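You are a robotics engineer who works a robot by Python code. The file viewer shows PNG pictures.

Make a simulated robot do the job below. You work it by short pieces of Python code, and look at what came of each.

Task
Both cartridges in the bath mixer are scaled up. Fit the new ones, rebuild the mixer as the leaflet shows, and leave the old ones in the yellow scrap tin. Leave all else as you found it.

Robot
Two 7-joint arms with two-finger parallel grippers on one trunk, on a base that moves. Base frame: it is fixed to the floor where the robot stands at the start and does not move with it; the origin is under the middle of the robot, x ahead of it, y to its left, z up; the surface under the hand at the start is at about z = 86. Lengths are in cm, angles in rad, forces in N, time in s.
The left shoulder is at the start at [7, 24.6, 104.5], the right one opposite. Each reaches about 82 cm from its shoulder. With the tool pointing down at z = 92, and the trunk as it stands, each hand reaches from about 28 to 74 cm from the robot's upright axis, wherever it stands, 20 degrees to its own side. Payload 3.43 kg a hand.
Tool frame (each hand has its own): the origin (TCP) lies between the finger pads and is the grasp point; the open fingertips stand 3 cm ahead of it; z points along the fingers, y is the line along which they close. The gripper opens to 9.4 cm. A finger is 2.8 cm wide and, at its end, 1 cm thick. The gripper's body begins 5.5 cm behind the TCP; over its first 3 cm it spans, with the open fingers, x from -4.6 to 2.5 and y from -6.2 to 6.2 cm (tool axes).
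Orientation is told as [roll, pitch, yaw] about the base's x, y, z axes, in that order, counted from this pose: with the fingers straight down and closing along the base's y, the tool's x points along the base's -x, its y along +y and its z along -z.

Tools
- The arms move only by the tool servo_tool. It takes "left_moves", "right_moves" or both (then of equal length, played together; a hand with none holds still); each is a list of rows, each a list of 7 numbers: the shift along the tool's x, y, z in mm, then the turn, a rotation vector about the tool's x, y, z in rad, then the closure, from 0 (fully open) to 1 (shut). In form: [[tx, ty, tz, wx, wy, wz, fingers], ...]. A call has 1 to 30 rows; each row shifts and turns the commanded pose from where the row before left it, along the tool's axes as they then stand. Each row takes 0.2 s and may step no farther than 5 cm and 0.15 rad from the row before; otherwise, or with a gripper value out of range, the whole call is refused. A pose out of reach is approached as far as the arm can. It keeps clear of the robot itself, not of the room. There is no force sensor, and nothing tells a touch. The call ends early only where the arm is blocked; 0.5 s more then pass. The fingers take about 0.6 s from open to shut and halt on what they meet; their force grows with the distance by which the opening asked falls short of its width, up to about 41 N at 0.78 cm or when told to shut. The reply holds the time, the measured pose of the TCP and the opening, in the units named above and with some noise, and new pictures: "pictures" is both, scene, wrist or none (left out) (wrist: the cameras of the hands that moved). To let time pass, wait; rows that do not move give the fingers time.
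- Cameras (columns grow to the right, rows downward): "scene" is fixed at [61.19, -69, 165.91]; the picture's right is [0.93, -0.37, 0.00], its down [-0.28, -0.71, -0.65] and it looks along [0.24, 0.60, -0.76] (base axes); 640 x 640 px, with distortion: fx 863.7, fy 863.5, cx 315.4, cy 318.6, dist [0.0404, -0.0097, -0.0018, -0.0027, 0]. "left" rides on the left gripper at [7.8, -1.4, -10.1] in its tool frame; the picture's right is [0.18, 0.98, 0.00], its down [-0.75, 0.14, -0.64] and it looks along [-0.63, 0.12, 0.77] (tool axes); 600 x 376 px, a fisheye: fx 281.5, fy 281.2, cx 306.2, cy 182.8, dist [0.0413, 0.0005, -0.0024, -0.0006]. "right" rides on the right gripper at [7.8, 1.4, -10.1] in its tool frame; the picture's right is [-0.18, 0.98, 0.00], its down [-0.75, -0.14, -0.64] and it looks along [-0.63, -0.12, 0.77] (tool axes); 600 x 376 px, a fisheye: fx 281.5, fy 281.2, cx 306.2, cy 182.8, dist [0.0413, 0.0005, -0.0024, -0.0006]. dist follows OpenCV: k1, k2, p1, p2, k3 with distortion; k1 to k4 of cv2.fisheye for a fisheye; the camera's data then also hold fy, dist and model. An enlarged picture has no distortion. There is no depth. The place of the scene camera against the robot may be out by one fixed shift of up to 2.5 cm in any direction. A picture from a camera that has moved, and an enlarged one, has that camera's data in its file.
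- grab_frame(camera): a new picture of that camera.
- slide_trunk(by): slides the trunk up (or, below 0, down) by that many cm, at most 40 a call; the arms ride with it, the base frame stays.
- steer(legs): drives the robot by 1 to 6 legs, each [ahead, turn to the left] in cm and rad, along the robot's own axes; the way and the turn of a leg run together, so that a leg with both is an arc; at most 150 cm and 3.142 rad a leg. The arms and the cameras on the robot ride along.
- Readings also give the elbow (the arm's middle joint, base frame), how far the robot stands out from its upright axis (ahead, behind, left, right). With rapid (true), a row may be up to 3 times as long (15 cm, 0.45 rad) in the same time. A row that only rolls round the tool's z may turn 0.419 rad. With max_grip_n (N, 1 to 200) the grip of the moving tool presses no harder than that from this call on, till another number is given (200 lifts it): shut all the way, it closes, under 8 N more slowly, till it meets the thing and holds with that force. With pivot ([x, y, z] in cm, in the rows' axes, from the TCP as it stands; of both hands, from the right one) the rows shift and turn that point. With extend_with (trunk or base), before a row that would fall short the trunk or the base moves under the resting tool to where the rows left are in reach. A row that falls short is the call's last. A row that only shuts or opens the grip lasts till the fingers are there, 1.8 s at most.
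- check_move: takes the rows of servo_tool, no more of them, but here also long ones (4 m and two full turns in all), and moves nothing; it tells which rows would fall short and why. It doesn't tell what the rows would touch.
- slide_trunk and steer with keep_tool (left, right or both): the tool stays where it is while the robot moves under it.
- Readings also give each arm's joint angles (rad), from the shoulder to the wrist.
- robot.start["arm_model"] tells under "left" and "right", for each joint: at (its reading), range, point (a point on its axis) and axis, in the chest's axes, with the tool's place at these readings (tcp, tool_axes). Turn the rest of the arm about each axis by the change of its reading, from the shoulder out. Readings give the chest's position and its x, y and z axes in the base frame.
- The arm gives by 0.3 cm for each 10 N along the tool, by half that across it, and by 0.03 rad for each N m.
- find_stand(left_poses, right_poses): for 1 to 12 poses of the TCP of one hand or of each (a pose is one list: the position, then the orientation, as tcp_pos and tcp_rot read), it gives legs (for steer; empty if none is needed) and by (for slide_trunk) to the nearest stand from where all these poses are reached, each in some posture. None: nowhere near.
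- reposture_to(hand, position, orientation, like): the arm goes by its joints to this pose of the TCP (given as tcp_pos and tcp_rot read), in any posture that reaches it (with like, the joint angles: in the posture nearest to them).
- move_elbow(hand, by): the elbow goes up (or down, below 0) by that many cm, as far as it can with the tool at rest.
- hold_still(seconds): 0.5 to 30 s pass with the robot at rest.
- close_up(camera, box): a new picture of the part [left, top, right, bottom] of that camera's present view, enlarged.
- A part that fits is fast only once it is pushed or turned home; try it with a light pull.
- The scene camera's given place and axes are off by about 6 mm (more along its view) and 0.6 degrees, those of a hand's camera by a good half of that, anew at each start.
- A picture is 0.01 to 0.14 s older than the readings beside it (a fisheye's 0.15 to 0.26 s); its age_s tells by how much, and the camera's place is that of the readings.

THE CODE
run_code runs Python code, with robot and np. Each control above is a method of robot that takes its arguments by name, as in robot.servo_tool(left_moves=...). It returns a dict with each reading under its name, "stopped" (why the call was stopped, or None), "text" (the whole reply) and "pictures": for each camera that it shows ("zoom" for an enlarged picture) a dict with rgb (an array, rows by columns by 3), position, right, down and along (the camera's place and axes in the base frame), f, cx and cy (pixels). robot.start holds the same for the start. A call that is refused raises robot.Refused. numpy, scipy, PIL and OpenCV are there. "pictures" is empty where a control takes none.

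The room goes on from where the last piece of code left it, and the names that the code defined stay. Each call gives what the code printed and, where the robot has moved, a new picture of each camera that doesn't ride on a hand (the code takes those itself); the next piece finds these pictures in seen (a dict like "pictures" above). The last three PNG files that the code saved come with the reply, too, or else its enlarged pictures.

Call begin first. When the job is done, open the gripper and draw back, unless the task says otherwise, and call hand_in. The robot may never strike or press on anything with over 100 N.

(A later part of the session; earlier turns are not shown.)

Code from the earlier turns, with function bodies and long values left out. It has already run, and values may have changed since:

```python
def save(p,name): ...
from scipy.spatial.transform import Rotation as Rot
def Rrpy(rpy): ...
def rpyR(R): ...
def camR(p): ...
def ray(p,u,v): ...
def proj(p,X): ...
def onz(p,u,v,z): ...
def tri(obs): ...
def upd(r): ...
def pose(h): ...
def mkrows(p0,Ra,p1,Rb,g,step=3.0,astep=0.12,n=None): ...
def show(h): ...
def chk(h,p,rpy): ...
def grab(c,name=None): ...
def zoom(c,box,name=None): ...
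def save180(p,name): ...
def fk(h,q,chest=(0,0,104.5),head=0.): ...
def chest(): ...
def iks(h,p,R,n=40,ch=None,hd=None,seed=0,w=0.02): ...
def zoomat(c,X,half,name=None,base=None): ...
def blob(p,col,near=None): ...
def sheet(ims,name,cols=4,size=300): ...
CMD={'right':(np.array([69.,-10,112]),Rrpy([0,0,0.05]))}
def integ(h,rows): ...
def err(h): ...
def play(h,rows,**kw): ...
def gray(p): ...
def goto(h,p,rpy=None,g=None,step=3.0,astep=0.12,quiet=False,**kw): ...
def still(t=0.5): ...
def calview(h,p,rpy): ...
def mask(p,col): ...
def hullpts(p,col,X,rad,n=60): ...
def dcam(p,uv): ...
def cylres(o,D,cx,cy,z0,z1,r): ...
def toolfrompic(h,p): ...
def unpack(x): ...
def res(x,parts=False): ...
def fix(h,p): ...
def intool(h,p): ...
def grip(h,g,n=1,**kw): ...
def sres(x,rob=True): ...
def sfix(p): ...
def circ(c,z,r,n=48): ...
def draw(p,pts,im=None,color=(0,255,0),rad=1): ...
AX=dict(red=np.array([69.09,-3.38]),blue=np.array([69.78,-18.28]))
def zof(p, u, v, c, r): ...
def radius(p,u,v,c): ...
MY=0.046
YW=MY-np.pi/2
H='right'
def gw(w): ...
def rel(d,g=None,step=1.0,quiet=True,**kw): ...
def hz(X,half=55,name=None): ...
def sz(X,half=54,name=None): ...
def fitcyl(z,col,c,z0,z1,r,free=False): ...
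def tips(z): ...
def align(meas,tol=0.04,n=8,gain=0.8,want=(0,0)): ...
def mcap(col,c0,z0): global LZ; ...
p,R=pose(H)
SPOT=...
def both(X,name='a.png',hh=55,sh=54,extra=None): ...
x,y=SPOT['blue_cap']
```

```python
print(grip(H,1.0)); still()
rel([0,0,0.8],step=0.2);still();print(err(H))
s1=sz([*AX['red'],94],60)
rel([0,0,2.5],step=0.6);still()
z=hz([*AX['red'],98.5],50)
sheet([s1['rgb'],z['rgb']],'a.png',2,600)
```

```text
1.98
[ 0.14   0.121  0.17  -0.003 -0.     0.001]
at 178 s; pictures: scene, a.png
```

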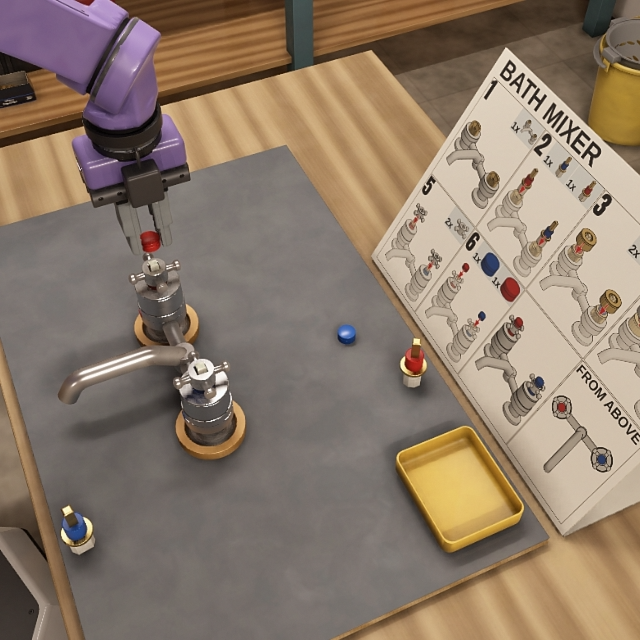

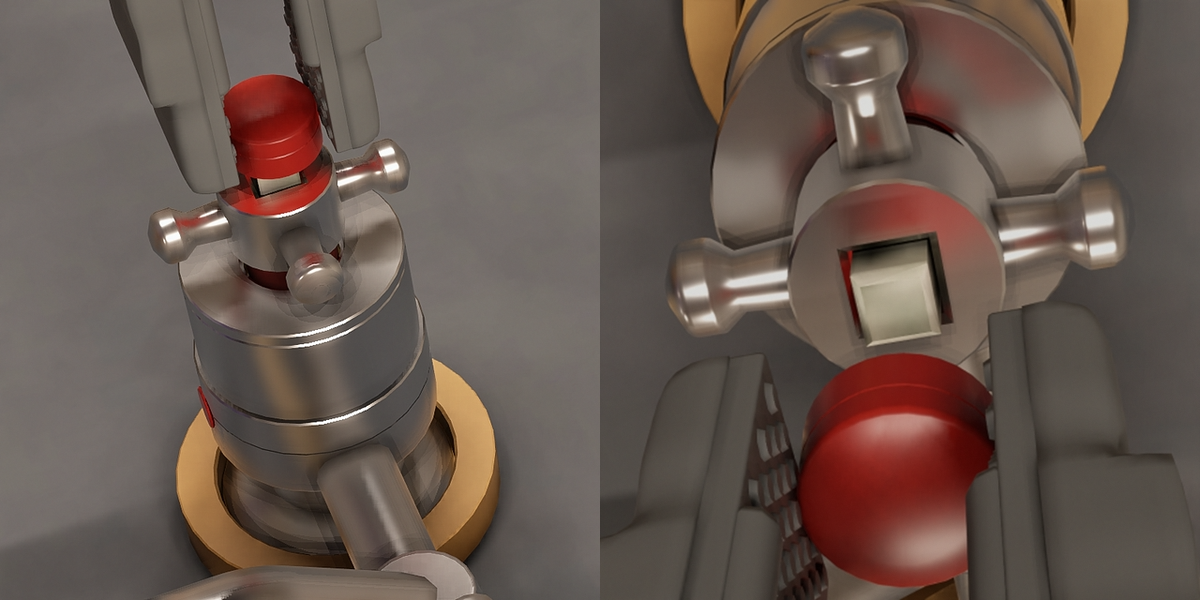

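```python
from scipy.ndimage import map_coordinates, gaussian_filter
from scipy.optimize import minimize
def grads(p,sig):
    a=np.asarray(p['rgb']).astype(float); a=np.sqrt(a+8)
    return np.stack([gaussian_filter(a[...,k],sig,order=(0,1)) for k in range(3)]),np.stack([gaussian_filter(a[...,k],sig,order=(1,0)) for k in range(3)])
def mcirc(z,r,a0=0,a1=2*np.pi,n=90):
    a=np.linspace(a0,a1,n,endpoint=False);return np.c_[r*np.cos(a),r*np.sin(a),np.full(n,z)],np.c_[-np.sin(a),np.cos(a),np.zeros(n)]
def mline(a,b,n=15):
    a=np.array(a,float);b=np.array(b,float);t=(np.arange(n)+.5)/n;return a+(b-a)*t[:,None],np.tile((b-a)/np.linalg.norm(b-a),(n,1))
def mcat(*ms): return np.concatenate([m[0] for m in ms]),np.concatenate([m[1] for m in ms])
def mpoly(P,z,n=15): return mcat(*[mline([*P[i],z],[*P[(i+1)%len(P)],z],n) for i in range(len(P))])
def msq(z,w,n=15): h=w/2;return mpoly([(h,h),(-h,h),(-h,-h),(h,-h)],z,n)
def place(m,x):
    R=Rot.from_euler('z',x[3]).as_matrix();return m[0]@R.T+np.array(x[:3]),m[1]@R.T
def escore(p,g,m,x,clip):
    P,T=place(m,x);uv=proj(p,P);t=proj(p,P+0.01*T)-uv;t/=np.linalg.norm(t,axis=1)[:,None]+1e-12
    co=[uv[:,1],uv[:,0]];s=0;s2=0
    for k in range(3):
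        gx=map_coordinates(g[0][k],co,order=1);gy=map_coordinates(g[1][k],co,order=1)
        s=s+(gx*t[:,1]-gy*t[:,0])**2;s2=s2+(gx*t[:,0]+gy*t[:,1])**2
    v=np.maximum(np.sqrt(s/3)-np.sqrt(s2/3),0);return np.mean(np.log1p(v/clip))
def efit(p,m,x0,free=(0,1),rng=0.3,st=0.04,sig=1.5,clip=0.05):
    g=grads(p,sig);g2=grads(p,sig*1.6);x0=np.array(x0,float);free=list(free);c=[]
    for dx in np.arange(-rng,rng+1e-6,st):
        for dy in np.arange(-rng,rng+1e-6,st):
            x=x0+[dx,dy,0,0];c.append((escore(p,g2,m,x,clip),x))
    c.sort(key=lambda a:-a[0]);best=None
    for _,x1 in c[:3]:
        def f(v): x=x1.copy();x[free]=v;return -escore(p,g,m,x,clip)
        v=x1[free];s=minimize(f,v,method='Nelder-Mead',options=dict(initial_simplex=np.vstack([v,v+np.eye(len(v))*0.025]),xatol=1e-3,fatol=1e-4))
        if best is None or s.fun<best[0]: x=x1.copy();x[free]=s.x;best=(s.fun,x)
    return best[1],round(-best[0],2)
def axis_at(z,zz): return (z['tp']+z['tR'][:,2]*(zz-z['tp'][2])/z['tR'][2,2])[:2]
x,y=SPOT['red_cap']
goto(H,[80,-5,105],quiet=True);goto(H,[x,y,93],quiet=True);goto(H,[x,y,90.2],step=0.6);still()
grip(H,gw(2.6));grip(H,gw(4.2));still();print(mcap('red',np.array([x,y]),87.1)(),LZ['tp'])
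rel([0,0,4],step=1.5);goto(H,[82,-10,106],quiet=True,g=gw(7.4))
goto(H,[*AX['blue'],104],quiet=True);still()
z=hz([*AX['blue'],98]);s_=sz([*AX['blue'],97])
ims=[]
for p in (z,s_):
    x1,q=efit(p,mcirc(0,1.27),[*AX['blue'],98.2,MY]);print(x1,q);ims.append(draw(p,place(mcat(mcirc(0,1.27),msq(0,1.17),msq(0.65,0.8)),x1)[0],rad=0.8))
sheet(ims,'a.png',2,700)
```

```text
right [87.97, -4.94, 90.58] [0.001, -0.003, -1.523] w 1.99 q [1.881, 0.199, 0.209, 0.972, -0.031, -1.101, 2.248] elb [61.42, -15.83, 127.23]
   err [-0.03   0.06   0.38  -0.003 -0.001  0.002]
  q 0.91 tip above cap bottom 0.05[ 0.004 -0.085] [87.977 -4.906 90.373]
[ 69.751 -18.242  98.2     0.046] 1.78
[ 69.76  -18.341  98.2     0.046] 2.88
at 190 s; pictures: scene, a.png
```

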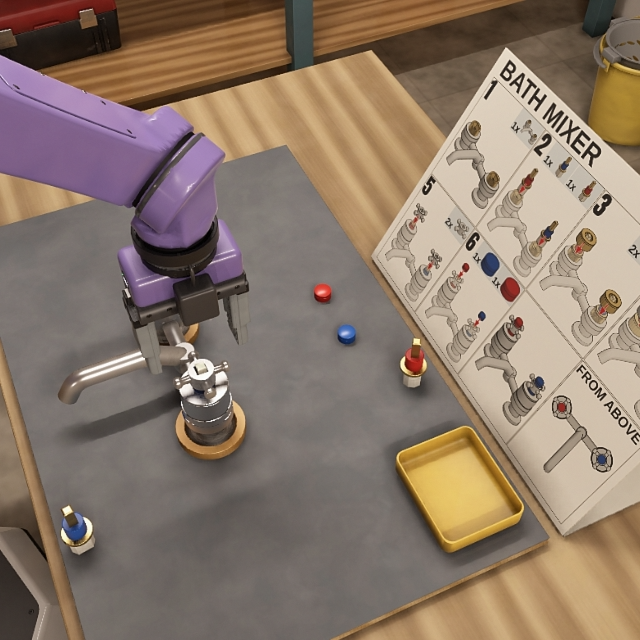

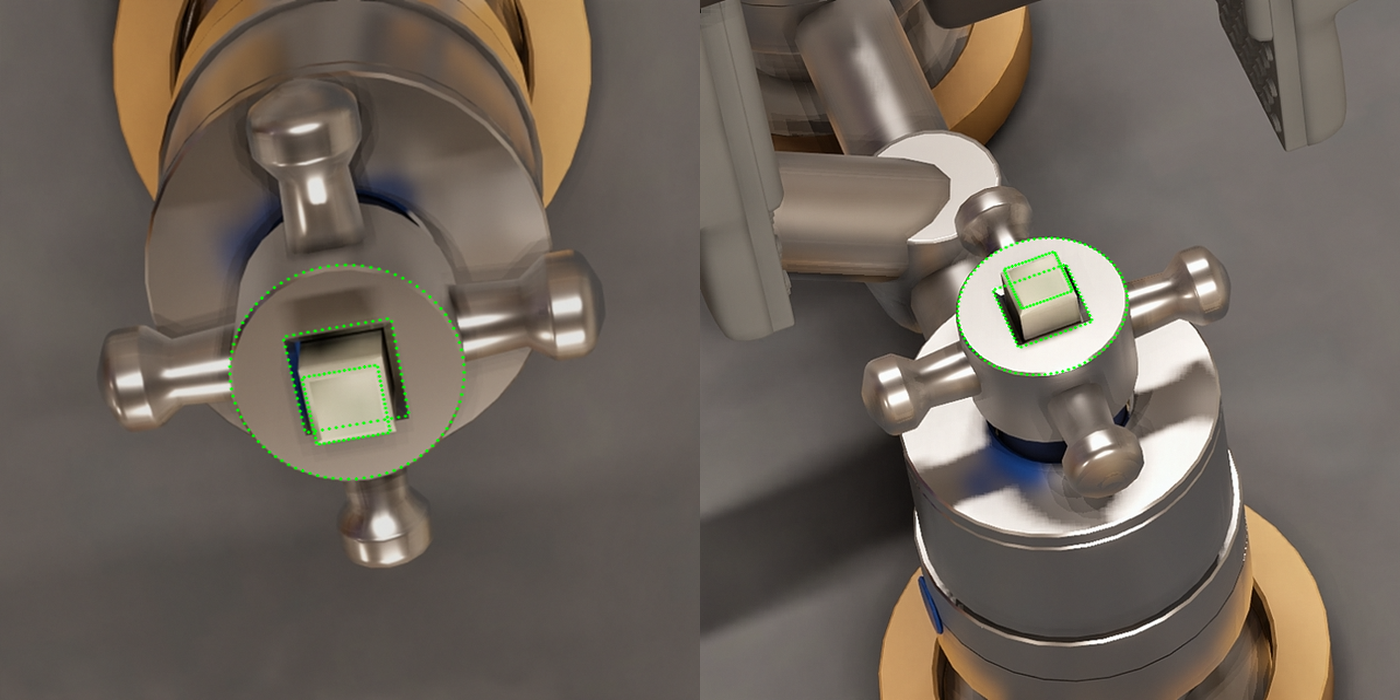

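```python
def mfit(m,x0,free=(0,1),half=55,rng=0.4,zax=None):
    def f():
        global LZ,LX,LM
        z=hz(x0[:3],half);LZ=z;x,q=efit(z,m,x0,free,rng=rng);LX=x;LM=m
        print('  fit',x,q,'tcp',z['tp'],end='');return x[:2]-axis_at(z,x[2] if zax is None else zax)
    return f
def look(X,name='a.png',sh=54):
    s_=sz(X,sh);sheet([draw(LZ,place(LM,LX)[0],rad=0.8),s_['rgb']],name,2,600)
HUB=mcirc(0,1.265)
goto(H,[*AX['blue'],99.6],step=1.0,quiet=True);still()
align(mfit(HUB,[*AX['blue'],98.15,MY]),tol=0.06,gain=0.6)
look([*AX['blue'],96])
```

```text
fit [ 69.874 -18.185  98.15    0.046] 2.44 tcp [ 69.853 -18.112  99.613]  off [ 0.022 -0.077]
  fit [ 69.797 -18.252  98.15    0.046] 2.4 tcp [ 69.867 -18.287  99.648]  off [-0.068  0.033]
  fit [ 69.868 -18.374  98.15    0.046] 2.38 tcp [ 69.835 -18.321  99.784]  off [ 0.035 -0.056]
at 194 s; pictures: scene, a.png
```

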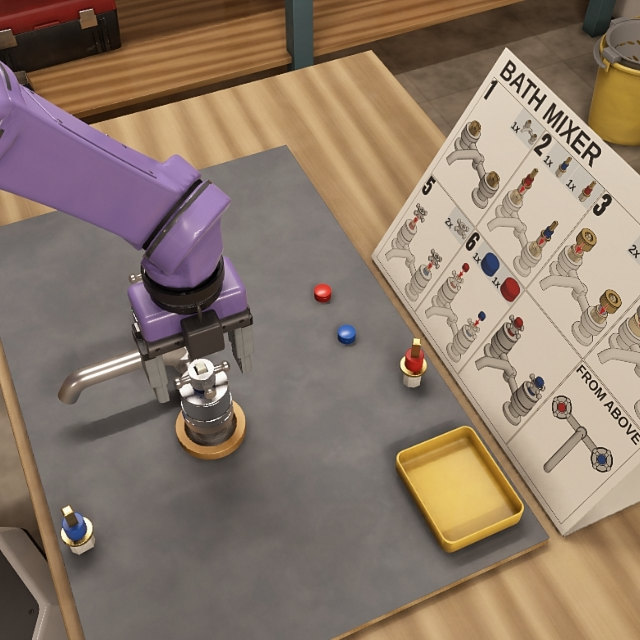

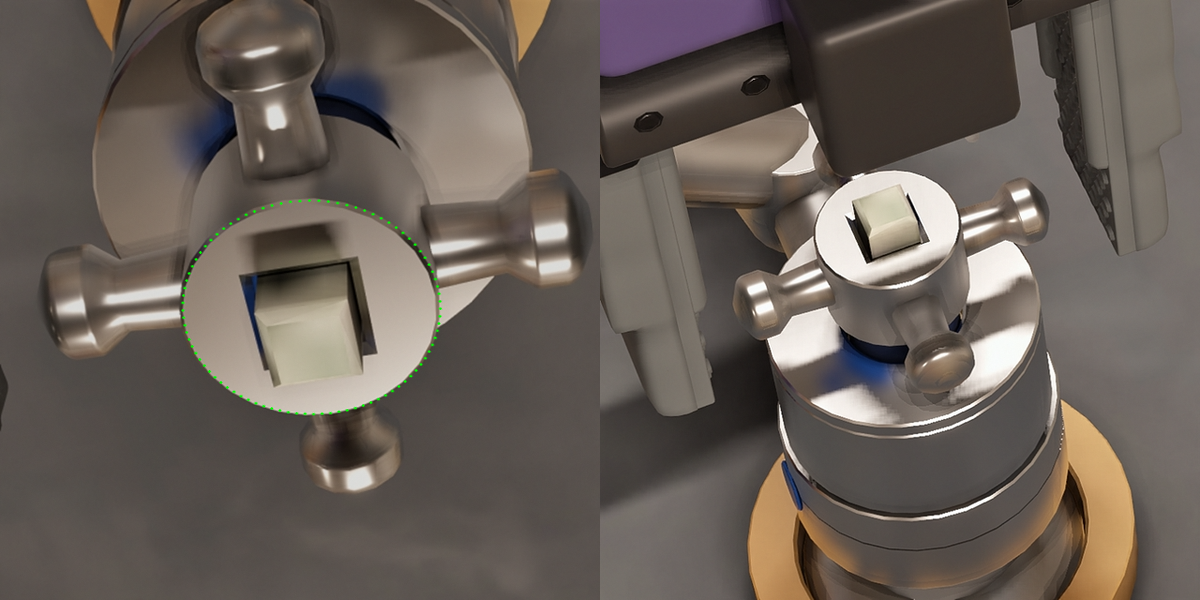

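```python
print(grip(H,1.0)); still(); z0_=hz([*AX['blue'],97.5],70)
rel([0,0,0.8],step=0.2);still();print(err(H))
s1=sz([*AX['blue'],94],60); z1_=hz([*AX['blue'],98.3],70)
sheet([z0_['rgb'],z1_['rgb'],s1['rgb']],'a.png',3,560)
```

```text
5.75
[ 0.068  0.006  0.06   0.002  0.001 -0.   ]
at 197 s; pictures: scene, a.png
```

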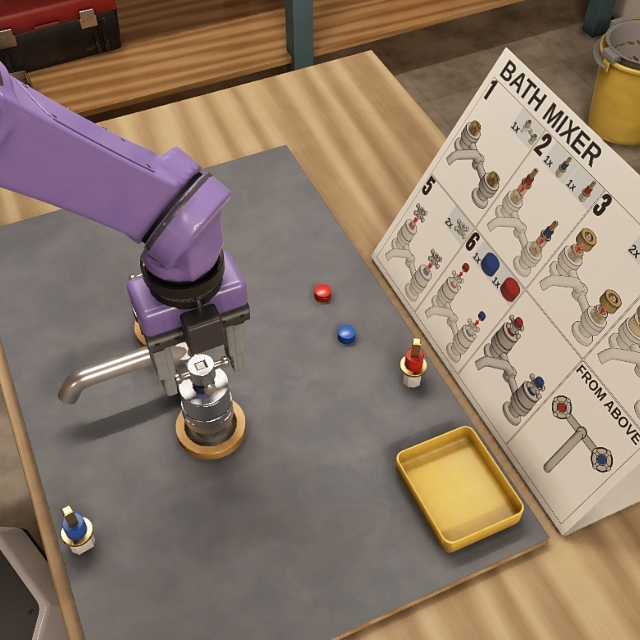

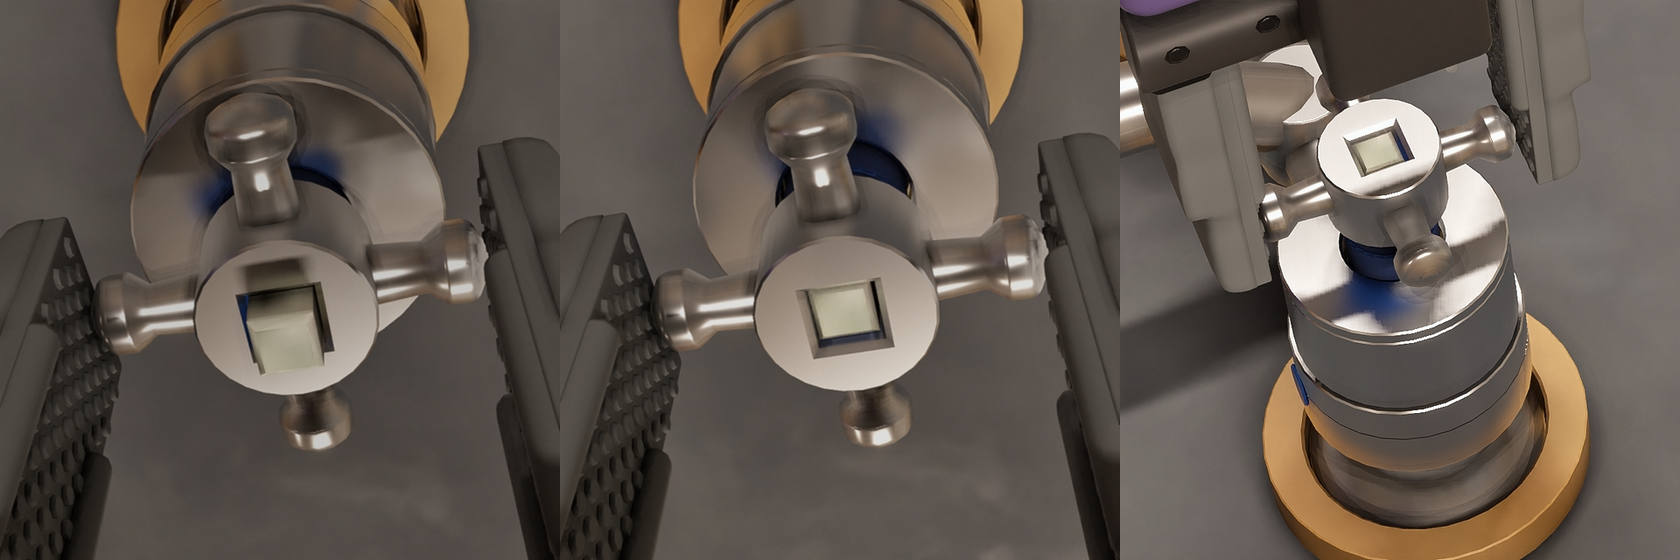

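```python
rel([0,0,2.4],step=0.3);rel([0,0,2],step=1);still()
z0_=hz([*AX['blue'],97.5],55);s0=sz([*AX['blue'],96])
x,y=SPOT['blue_handle']
goto(H,[x,y,104],quiet=True);goto(H,[x,y,93],quiet=True);goto(H,[x,y,90.25],step=0.5);still()
z1_=hz([x,y,88],70)
grip(H,gw(6.3));grip(H,gw(7.4));still();print(mfit(HUB,[x,y,88.8,MY])())
z2_=hz([x,y,88],70)
sheet([z0_['rgb'],s0['rgb'],z1_['rgb'],z2_['rgb']],'a.png',2,600)
```

```text
right [81.06, -17.1, 90.49] [0.001, 0.001, -1.523] w 5.75 q [2.189, 0.454, 0.047, 1.524, -0.278, -0.792, 2.117] elb [58.99, -24.34, 133.61]
   err [ 0.06   0.2    0.24   0.001 -0.001  0.002]
  fit [ 81.181 -17.252  88.8     0.046] 3.0 tcp [ 81.194 -17.081  90.323][-0.013 -0.174]
at 208 s; pictures: scene, a.png
```

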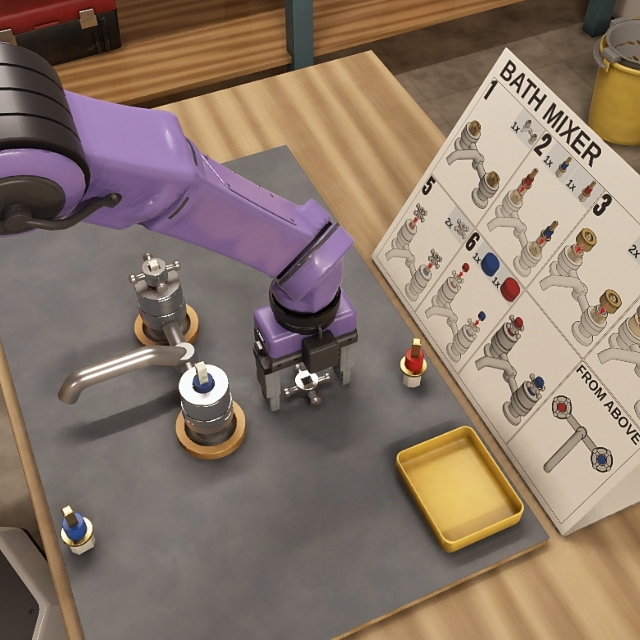

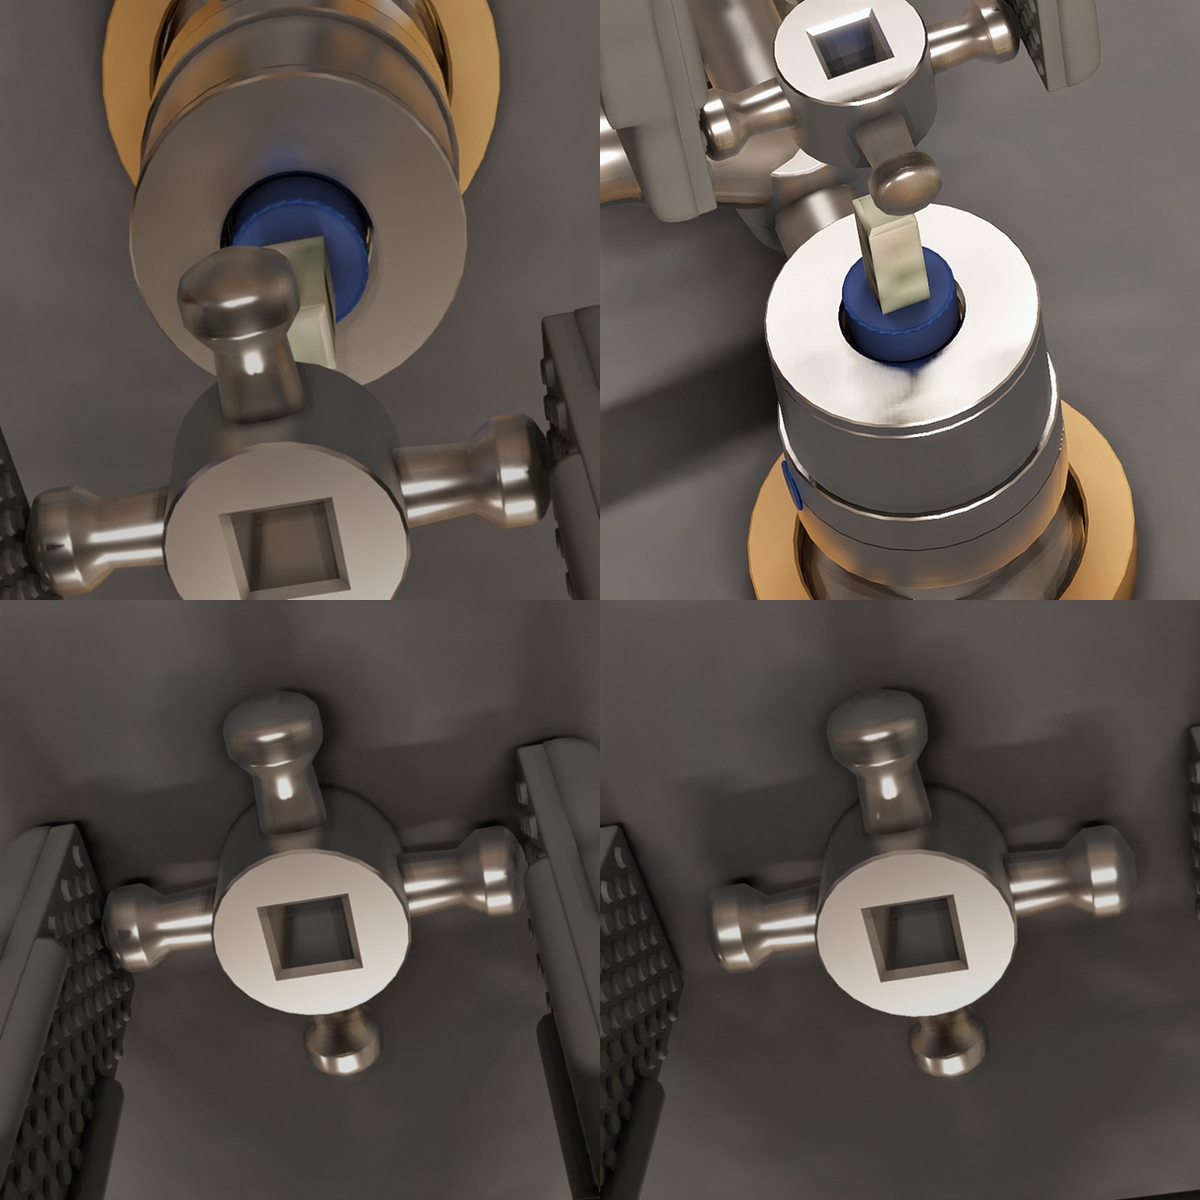

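```python
REC={'blue_handle':CMD[H][0].copy(),'blue_cap':np.array([88,-12,90.2]),'red_cap':np.array([88,-5,90.2])}
rel([0,0,4],step=1.5);goto(H,[81,-12,104.5],quiet=True)
goto(H,[*AX['red'],104],quiet=True);goto(H,[*AX['red'],99.6],step=1.0,quiet=True);still()
align(mfit(HUB,[*AX['red'],98.15,MY]),tol=0.06,gain=0.6)
print(grip(H,1.0)); still(); z0_=hz([*AX['red'],97.5],70)
rel([0,0,0.8],step=0.2);still();print(err(H))
s1=sz([*AX['red'],94],60); z1_=hz([*AX['red'],98.3],70)
sheet([z0_['rgb'],z1_['rgb'],s1['rgb']],'a.png',3,560)
```

```text
fit [69.078 -3.259 98.15   0.046] 2.48 tcp [69.123 -3.286 99.613]  off [-0.047  0.026]
5.72
[-0.01   0.11   0.1   -0.001  0.001  0.001]
at 217 s; pictures: scene, a.png
```

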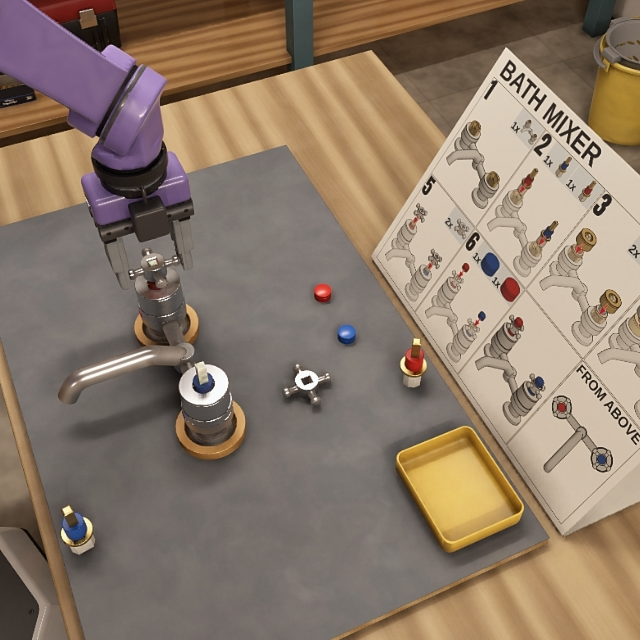

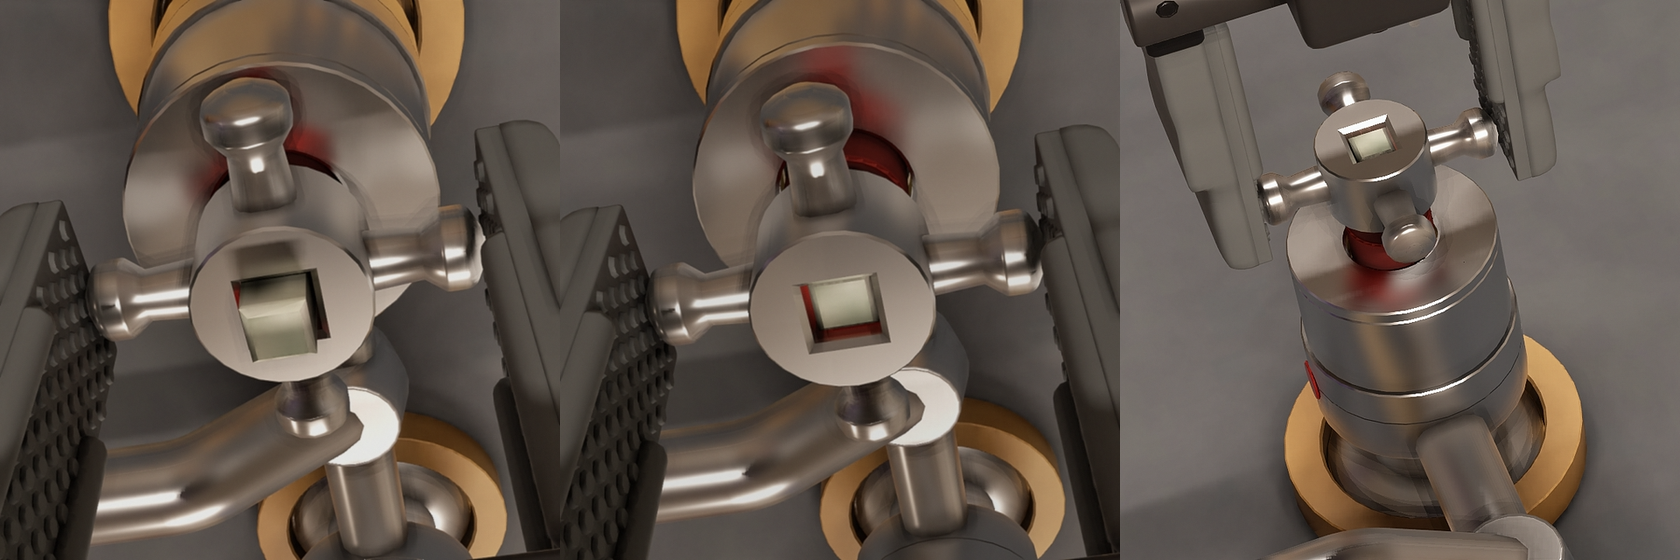

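```python
rel([0,0,2.4],step=0.3);rel([0,0,2],step=1)
x,y=SPOT['red_handle']
goto(H,[x,y,104],quiet=True);goto(H,[x,y,93],quiet=True);goto(H,[x,y,90.25],step=0.5);still()
grip(H,gw(6.3));grip(H,gw(7.4));still();print(mfit(HUB,[x,y,88.8,MY])());REC['red_handle']=CMD[H][0].copy()
rel([0,0,4],step=1.5);goto(H,[x,y,104],quiet=True,g=gw(6.6))
goto(H,[*AX['red'],103],quiet=True);goto(H,[*AX['red'],96.4],step=1.0,quiet=True);still()
SHR=mcirc(0,2.42)
align(mfit(SHR,[*AX['red'],95.45,MY],half=75),tol=0.06,gain=0.6)
look([*AX['red'],94])
```

```text
right [80.92, 2.02, 90.47] [-0.001, -0.001, -1.524] w 5.72 q [2.016, 0.063, 0.223, 1.26, -0.079, -0.929, 2.393] elb [59.37, -12.29, 130.64]
   err [-0.08   0.12   0.22  -0.001  0.001  0.001]
  fit [80.946  1.88  88.8    0.046] 2.76 tcp [81.     2.121 90.409][-0.05  -0.242]
  fit [69.115 -3.326 95.45   0.046] 1.47 tcp [69.122 -3.194 96.607]  off [-0.011 -0.133]
  fit [69.116 -3.338 95.45   0.046] 2.41 tcp [69.107 -3.414 96.399]  off [0.006 0.076]
  fit [68.97  -3.399 95.45   0.046] 2.55 tcp [69.008 -3.383 96.351]  off [-0.04  -0.018]
at 237 s; pictures: scene, a.png
```

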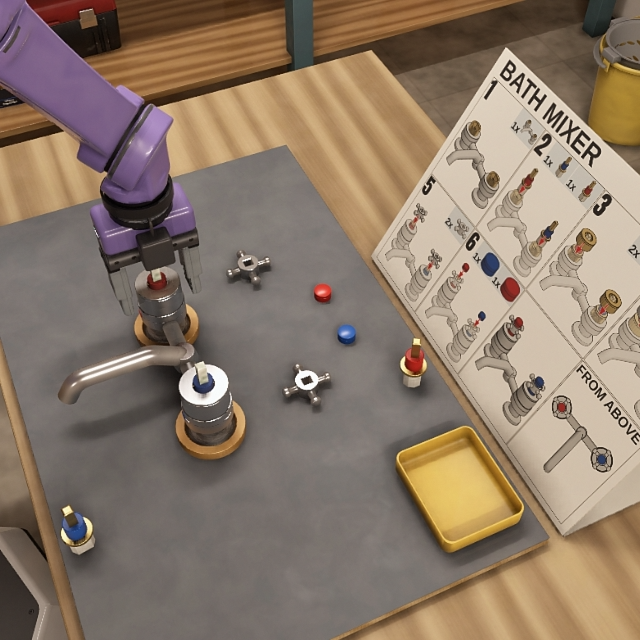

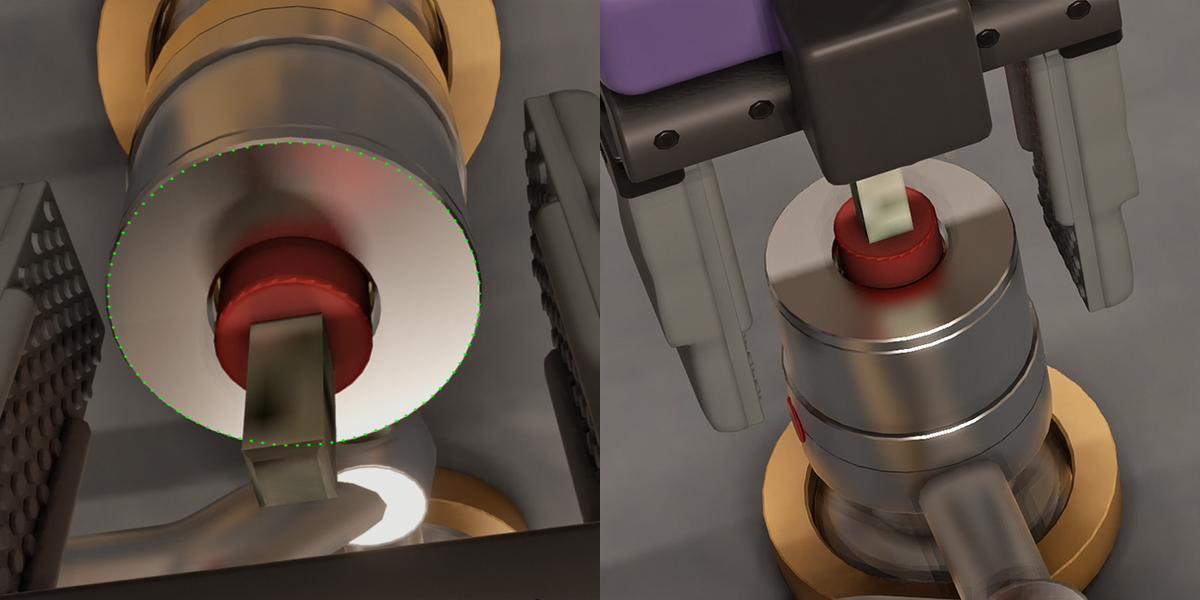

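```python
s0=sz([*AX['red'],92],60)
print(grip(H,1.0)); still(); s1=sz([*AX['red'],92],60)
rel([0,0,0.6],step=0.15);still();print(err(H))
s2=sz([*AX['red'],92],60)
sheet([s0['rgb'],s1['rgb'],s2['rgb']],'a.png',3,560)
```

```text
4.86
[ 0.083  0.034  0.09   0.002 -0.004  0.002]
at 240 s; pictures: scene, a.png
```

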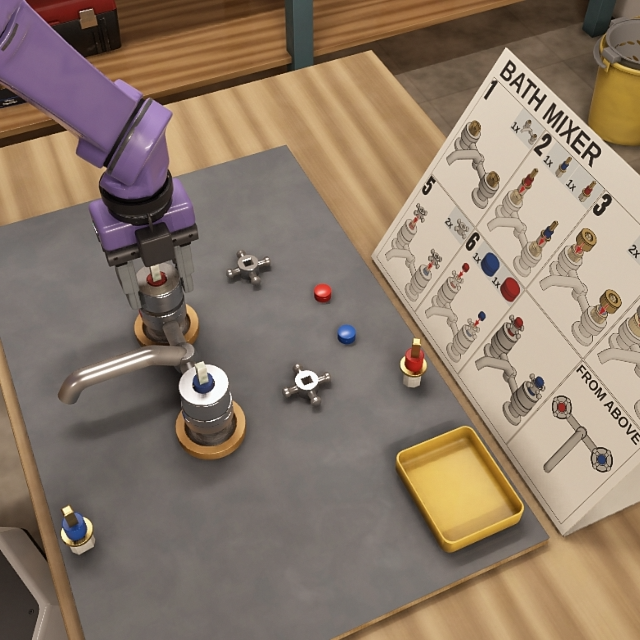

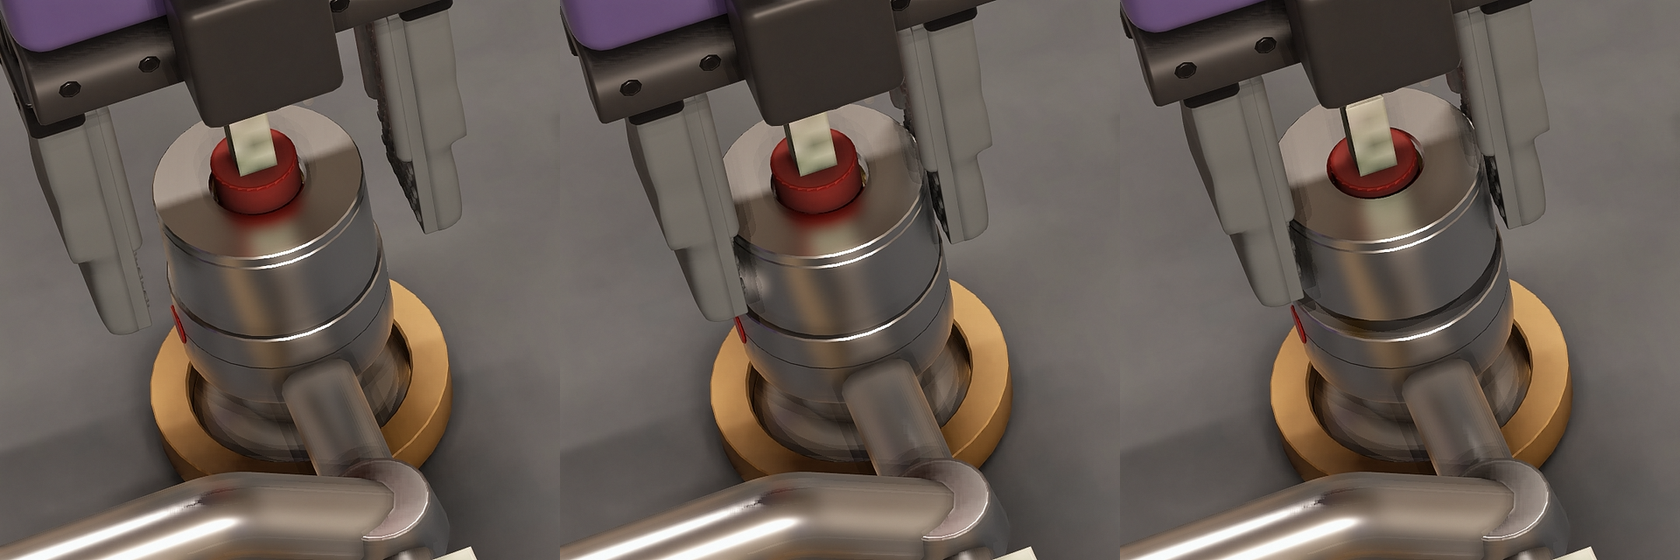

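```python
rel([0,0,3.0],step=0.3);rel([0,0,4.5],step=0.7);still()
s0=sz([*AX['red'],94],54);z0_=hz([*AX['red'],95],55)
x,y=SPOT['red_shroud']
goto(H,[x,y,104.5],quiet=True);goto(H,[x,y,93],quiet=True);goto(H,[x,y,90.7],step=0.5);still()
z1_=hz([x,y,89],75)
grip(H,gw(5.5));grip(H,gw(6.6));still();print(mfit(SHR,[x,y,89.9,MY],half=75)());REC['red_shroud']=CMD[H][0].copy()
sheet([z0_['rgb'],s0['rgb'],z1_['rgb'],draw(LZ,place(LM,LX)[0])],'a.png',2,600)
```

```text
right [81.21, 8.81, 90.91] [0.004, 0.002, -1.523] w 4.86 q [1.92, -0.072, 0.257, 1.035, 0.009, -1.061, 2.491] elb [58.61, -8.2, 128.17]
   err [ 0.21   0.21   0.21   0.002 -0.004  0.002]
  fit [81.164  8.722 89.9    0.046] 2.85 tcp [81.151  8.565 90.598][0.012 0.156]
at 252 s; pictures: scene, a.png
```

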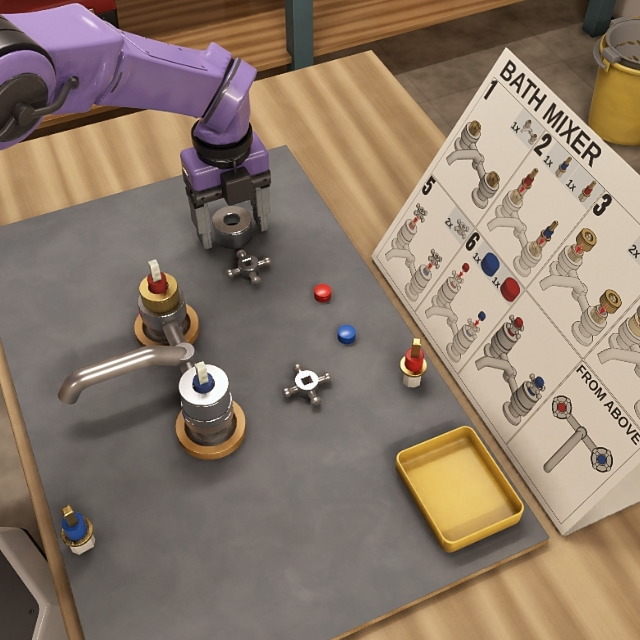

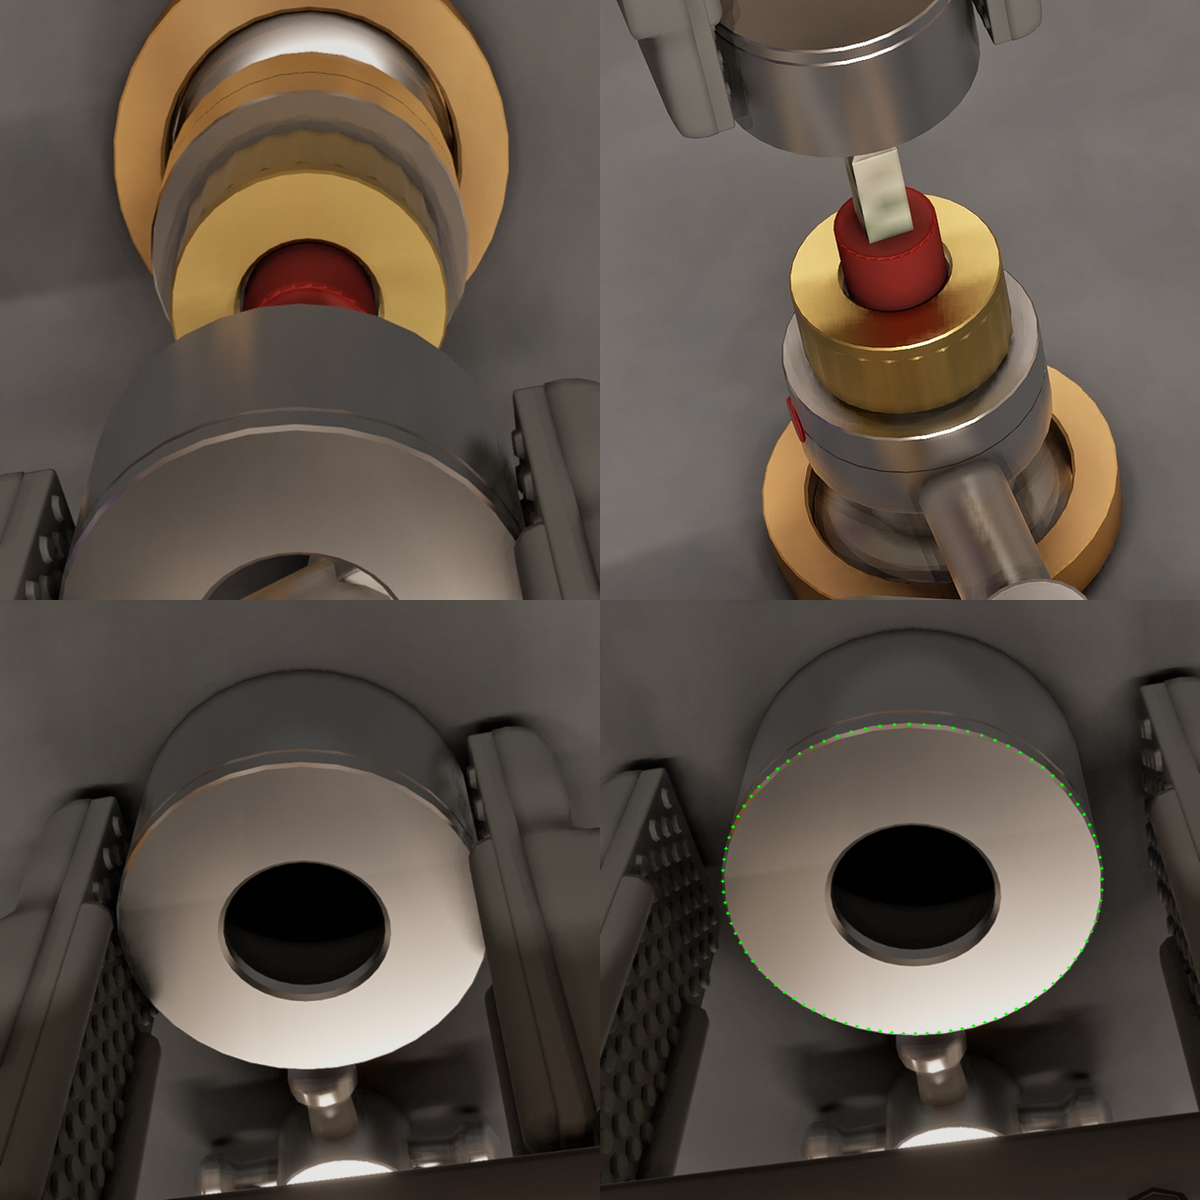

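```python
rel([0,0,4],step=1.5);goto(H,[81,6,104],quiet=True);goto(H,[78,-14,104],quiet=True)
goto(H,[*AX['blue'],103],quiet=True);goto(H,[*AX['blue'],96.4],step=1.0,quiet=True);still()
align(mfit(SHR,[*AX['blue'],95.45,MY],half=75),tol=0.06,gain=0.6)
print(grip(H,1.0)); still(); s1=sz([*AX['blue'],92],60)
rel([0,0,0.6],step=0.15);still();print(err(H))
s2=sz([*AX['blue'],92],60)
sheet([draw(LZ,place(LM,LX)[0]),s1['rgb'],s2['rgb']],'a.png',3,560)
```

```text
fit [ 69.728 -18.237  95.45    0.046] 2.62 tcp [ 69.659 -18.179  96.375]  off [ 0.067 -0.06 ]
  fit [ 69.698 -18.421  95.45    0.046] 1.95 tcp [ 69.765 -18.35   96.464]  off [-0.069 -0.072]
  fit [ 69.702 -18.421  95.45    0.046] 1.96 tcp [ 69.766 -18.351  96.464]  off [-0.066 -0.071]
  fit [ 69.705 -18.423  95.45    0.046] 1.95 tcp [ 69.766 -18.351  96.464]  off [-0.063 -0.073]
  fit [ 69.704 -18.423  95.45    0.046] 1.94 tcp [ 69.766 -18.351  96.464]  off [-0.063 -0.073]
  fit [ 69.809 -18.306  95.45    0.046] 2.52 tcp [ 69.828 -18.409  96.426]  off [-0.021  0.1  ]
  fit [ 69.83  -18.299  95.45    0.046] 2.12 tcp [ 69.777 -18.279  96.526]  off [ 0.05  -0.022]
4.9
[-0.041  0.149 -0.06   0.    -0.002  0.002]
at 268 s; pictures: scene, a.png
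```

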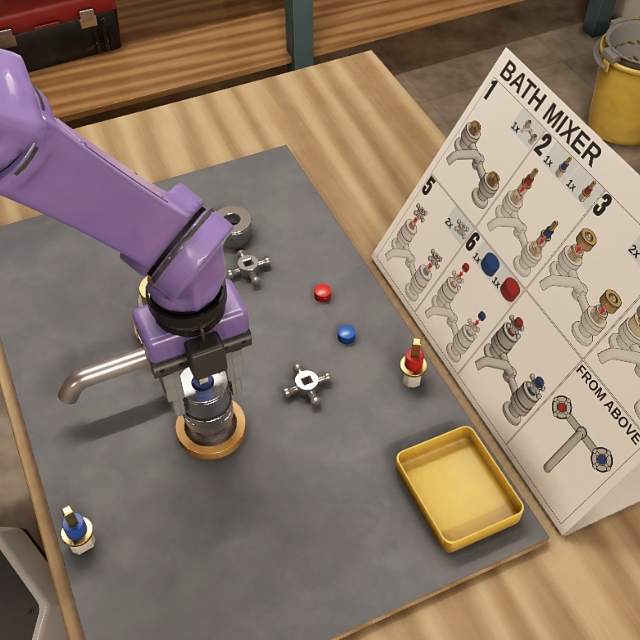

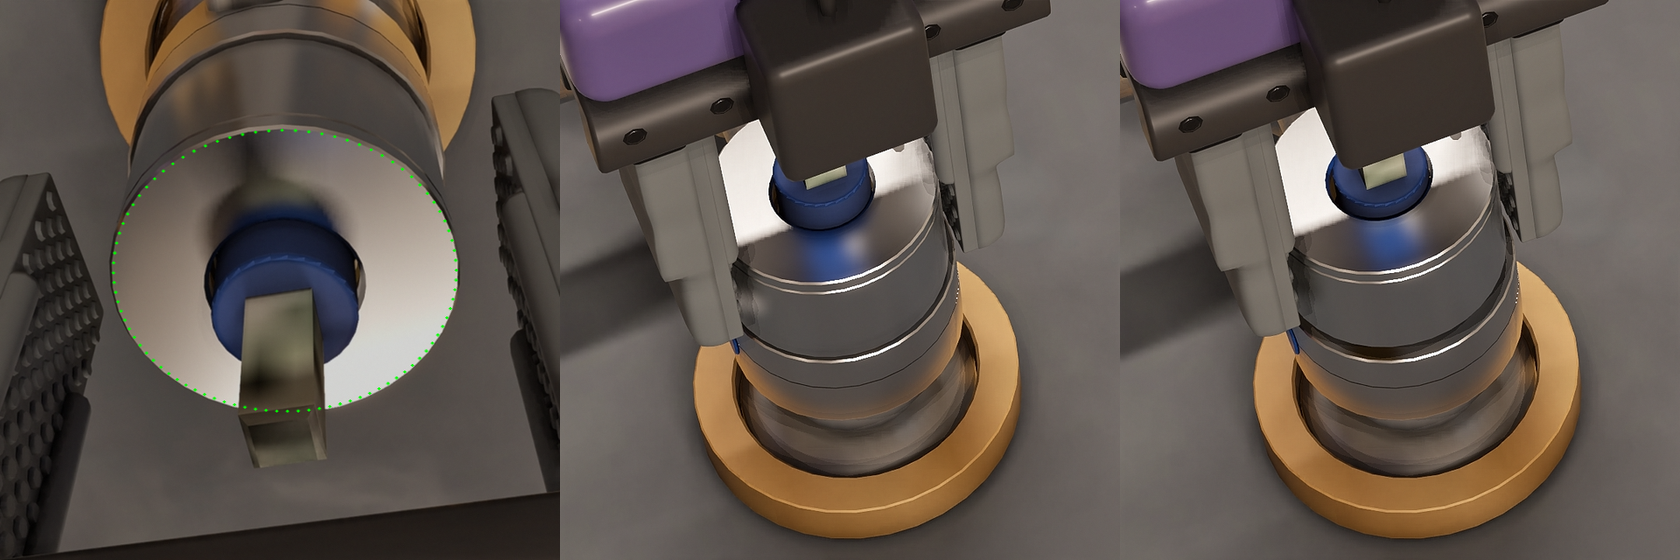

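```python
rel([0,0,3.0],step=0.3);rel([0,0,4.5],step=0.7)
x,y=SPOT['blue_shroud']
goto(H,[x,y,104.5],quiet=True);goto(H,[x,y,93],quiet=True);goto(H,[x,y,90.7],step=0.5);still()
grip(H,gw(5.5));grip(H,gw(6.6));still();print(mfit(SHR,[x,y,89.9,MY],half=75)());REC['blue_shroud']=CMD[H][0].copy()
rel([0,0,4],step=1.5);goto(H,[x,y,104],quiet=True);still()
REFN={c:sz([*AX[c],94],54) for c in AX}
sheet([REFN[c]['rgb'] for c in AX],'a.png',2,640)
```

```text
right [81.05, -23.87, 90.78] [0.002, 0.0, -1.523] w 4.9 q [2.255, 0.606, -0.023, 1.536, -0.347, -0.812, 2.028] elb [58.28, -29.04, 133.69]
   err [ 0.05   0.13   0.08   0.    -0.002  0.002]
  fit [ 81.041 -23.985  89.9     0.046] 2.4 tcp [ 81.076 -23.971  90.759][-0.036 -0.015]
at 282 s; pictures: scene, a.png
```

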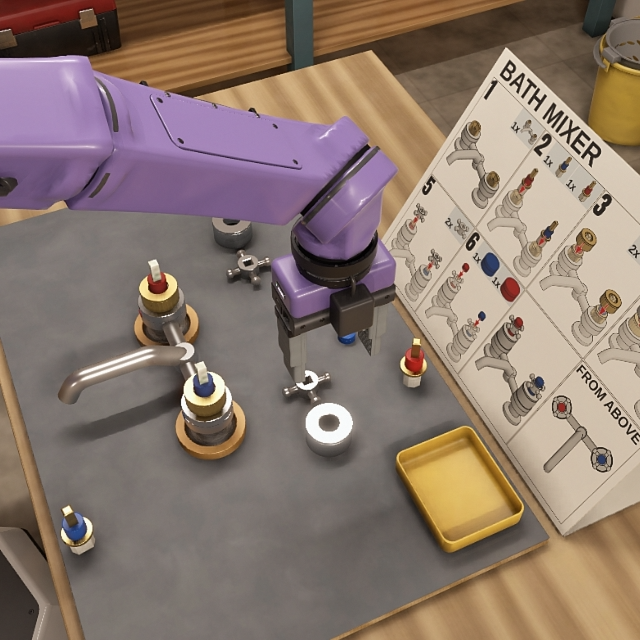

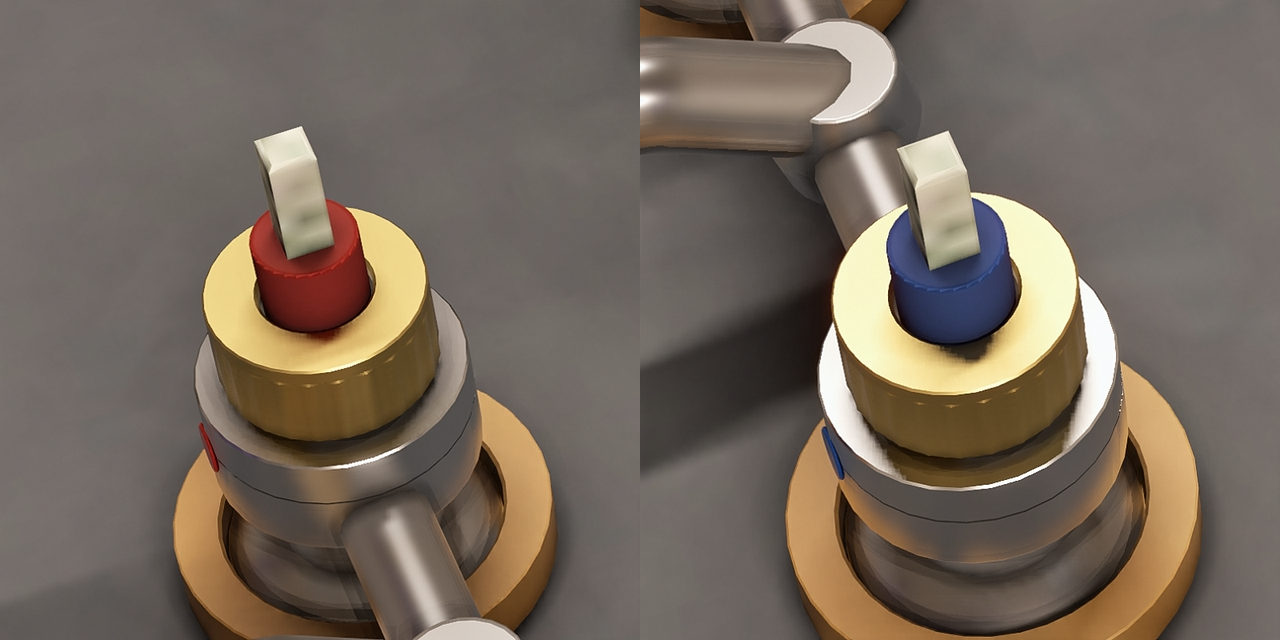

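```python
def rzscan(p,c,rs,zs,a0=0,a1=2*np.pi):
    g=grads(p,1.2);out=[]
    for r_ in rs:
        for z_ in zs: out.append((escore(p,g,mcirc(0,r_,a0,a1),[*c,z_,0],0.05),r_,z_))
    return np.array(sorted(out)[::-1][:3])
for c in AX:
    print(c,rzscan(REFN[c],AX[c],np.arange(1.9,2.2,0.02),np.arange(94.8,95.4,0.03)))
    print(' body',rzscan(REFN[c],AX[c],np.arange(2.45,2.7,0.02),np.arange(92.4,93,0.03)))
    print(' nut bottom',rzscan(REFN[c],AX[c],[2.05],np.arange(92.6,93.6,0.03),-2.6,-1.0))
    print(' collar',rzscan(REFN[c],AX[c],np.arange(.94,1.04,0.02),np.arange(96.2,96.8,0.03)))
NUT=mcirc(0,2.03)
goto(H,[*AX['blue'],103],quiet=True,g=gw(5.6));goto(H,[*AX['blue'],96.3],step=1.0,quiet=True);still()
align(mfit(NUT,[*AX['blue'],95.1,MY],half=75),tol=0.06,gain=0.6)
look([*AX['blue'],94])
```

```text
red [[ 2.602  2.06  94.86 ]
 [ 2.601  2.06  94.89 ]
 [ 2.58   2.08  94.86 ]]
 body [[ 1.613  2.57  92.67 ]
 [ 1.583  2.55  92.76 ]
 [ 1.567  2.55  92.73 ]]
 nut bottom [[ 2.596  2.05  92.9  ]
 [ 2.543  2.05  92.93 ]
 [ 2.073  2.05  92.96 ]]
 collar [[ 1.858  1.    96.29 ]
 [ 1.846  1.    96.32 ]
 [ 1.772  1.    96.26 ]]
blue [[ 3.008  2.06  94.86 ]
 [ 2.948  2.06  94.89 ]
 [ 2.871  2.06  94.83 ]]
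 body [[ 2.342  2.55  92.73 ]
 [ 2.337  2.55  92.76 ]
 [ 2.22   2.57  92.76 ]]
 nut bottom [[ 2.646  2.05  92.9  ]
 [ 2.543  2.05  92.87 ]
 [ 2.306  2.05  92.93 ]]
 collar [[ 2.068  1.    96.32 ]
 [ 2.062  1.    96.29 ]
 [ 2.     1.02  96.29 ]]
  fit [ 69.778 -18.181  95.1     0.046] 2.2 tcp [ 69.792 -18.215  96.322]  off [-0.015  0.032]
at 286 s; pictures: scene, a.png
```

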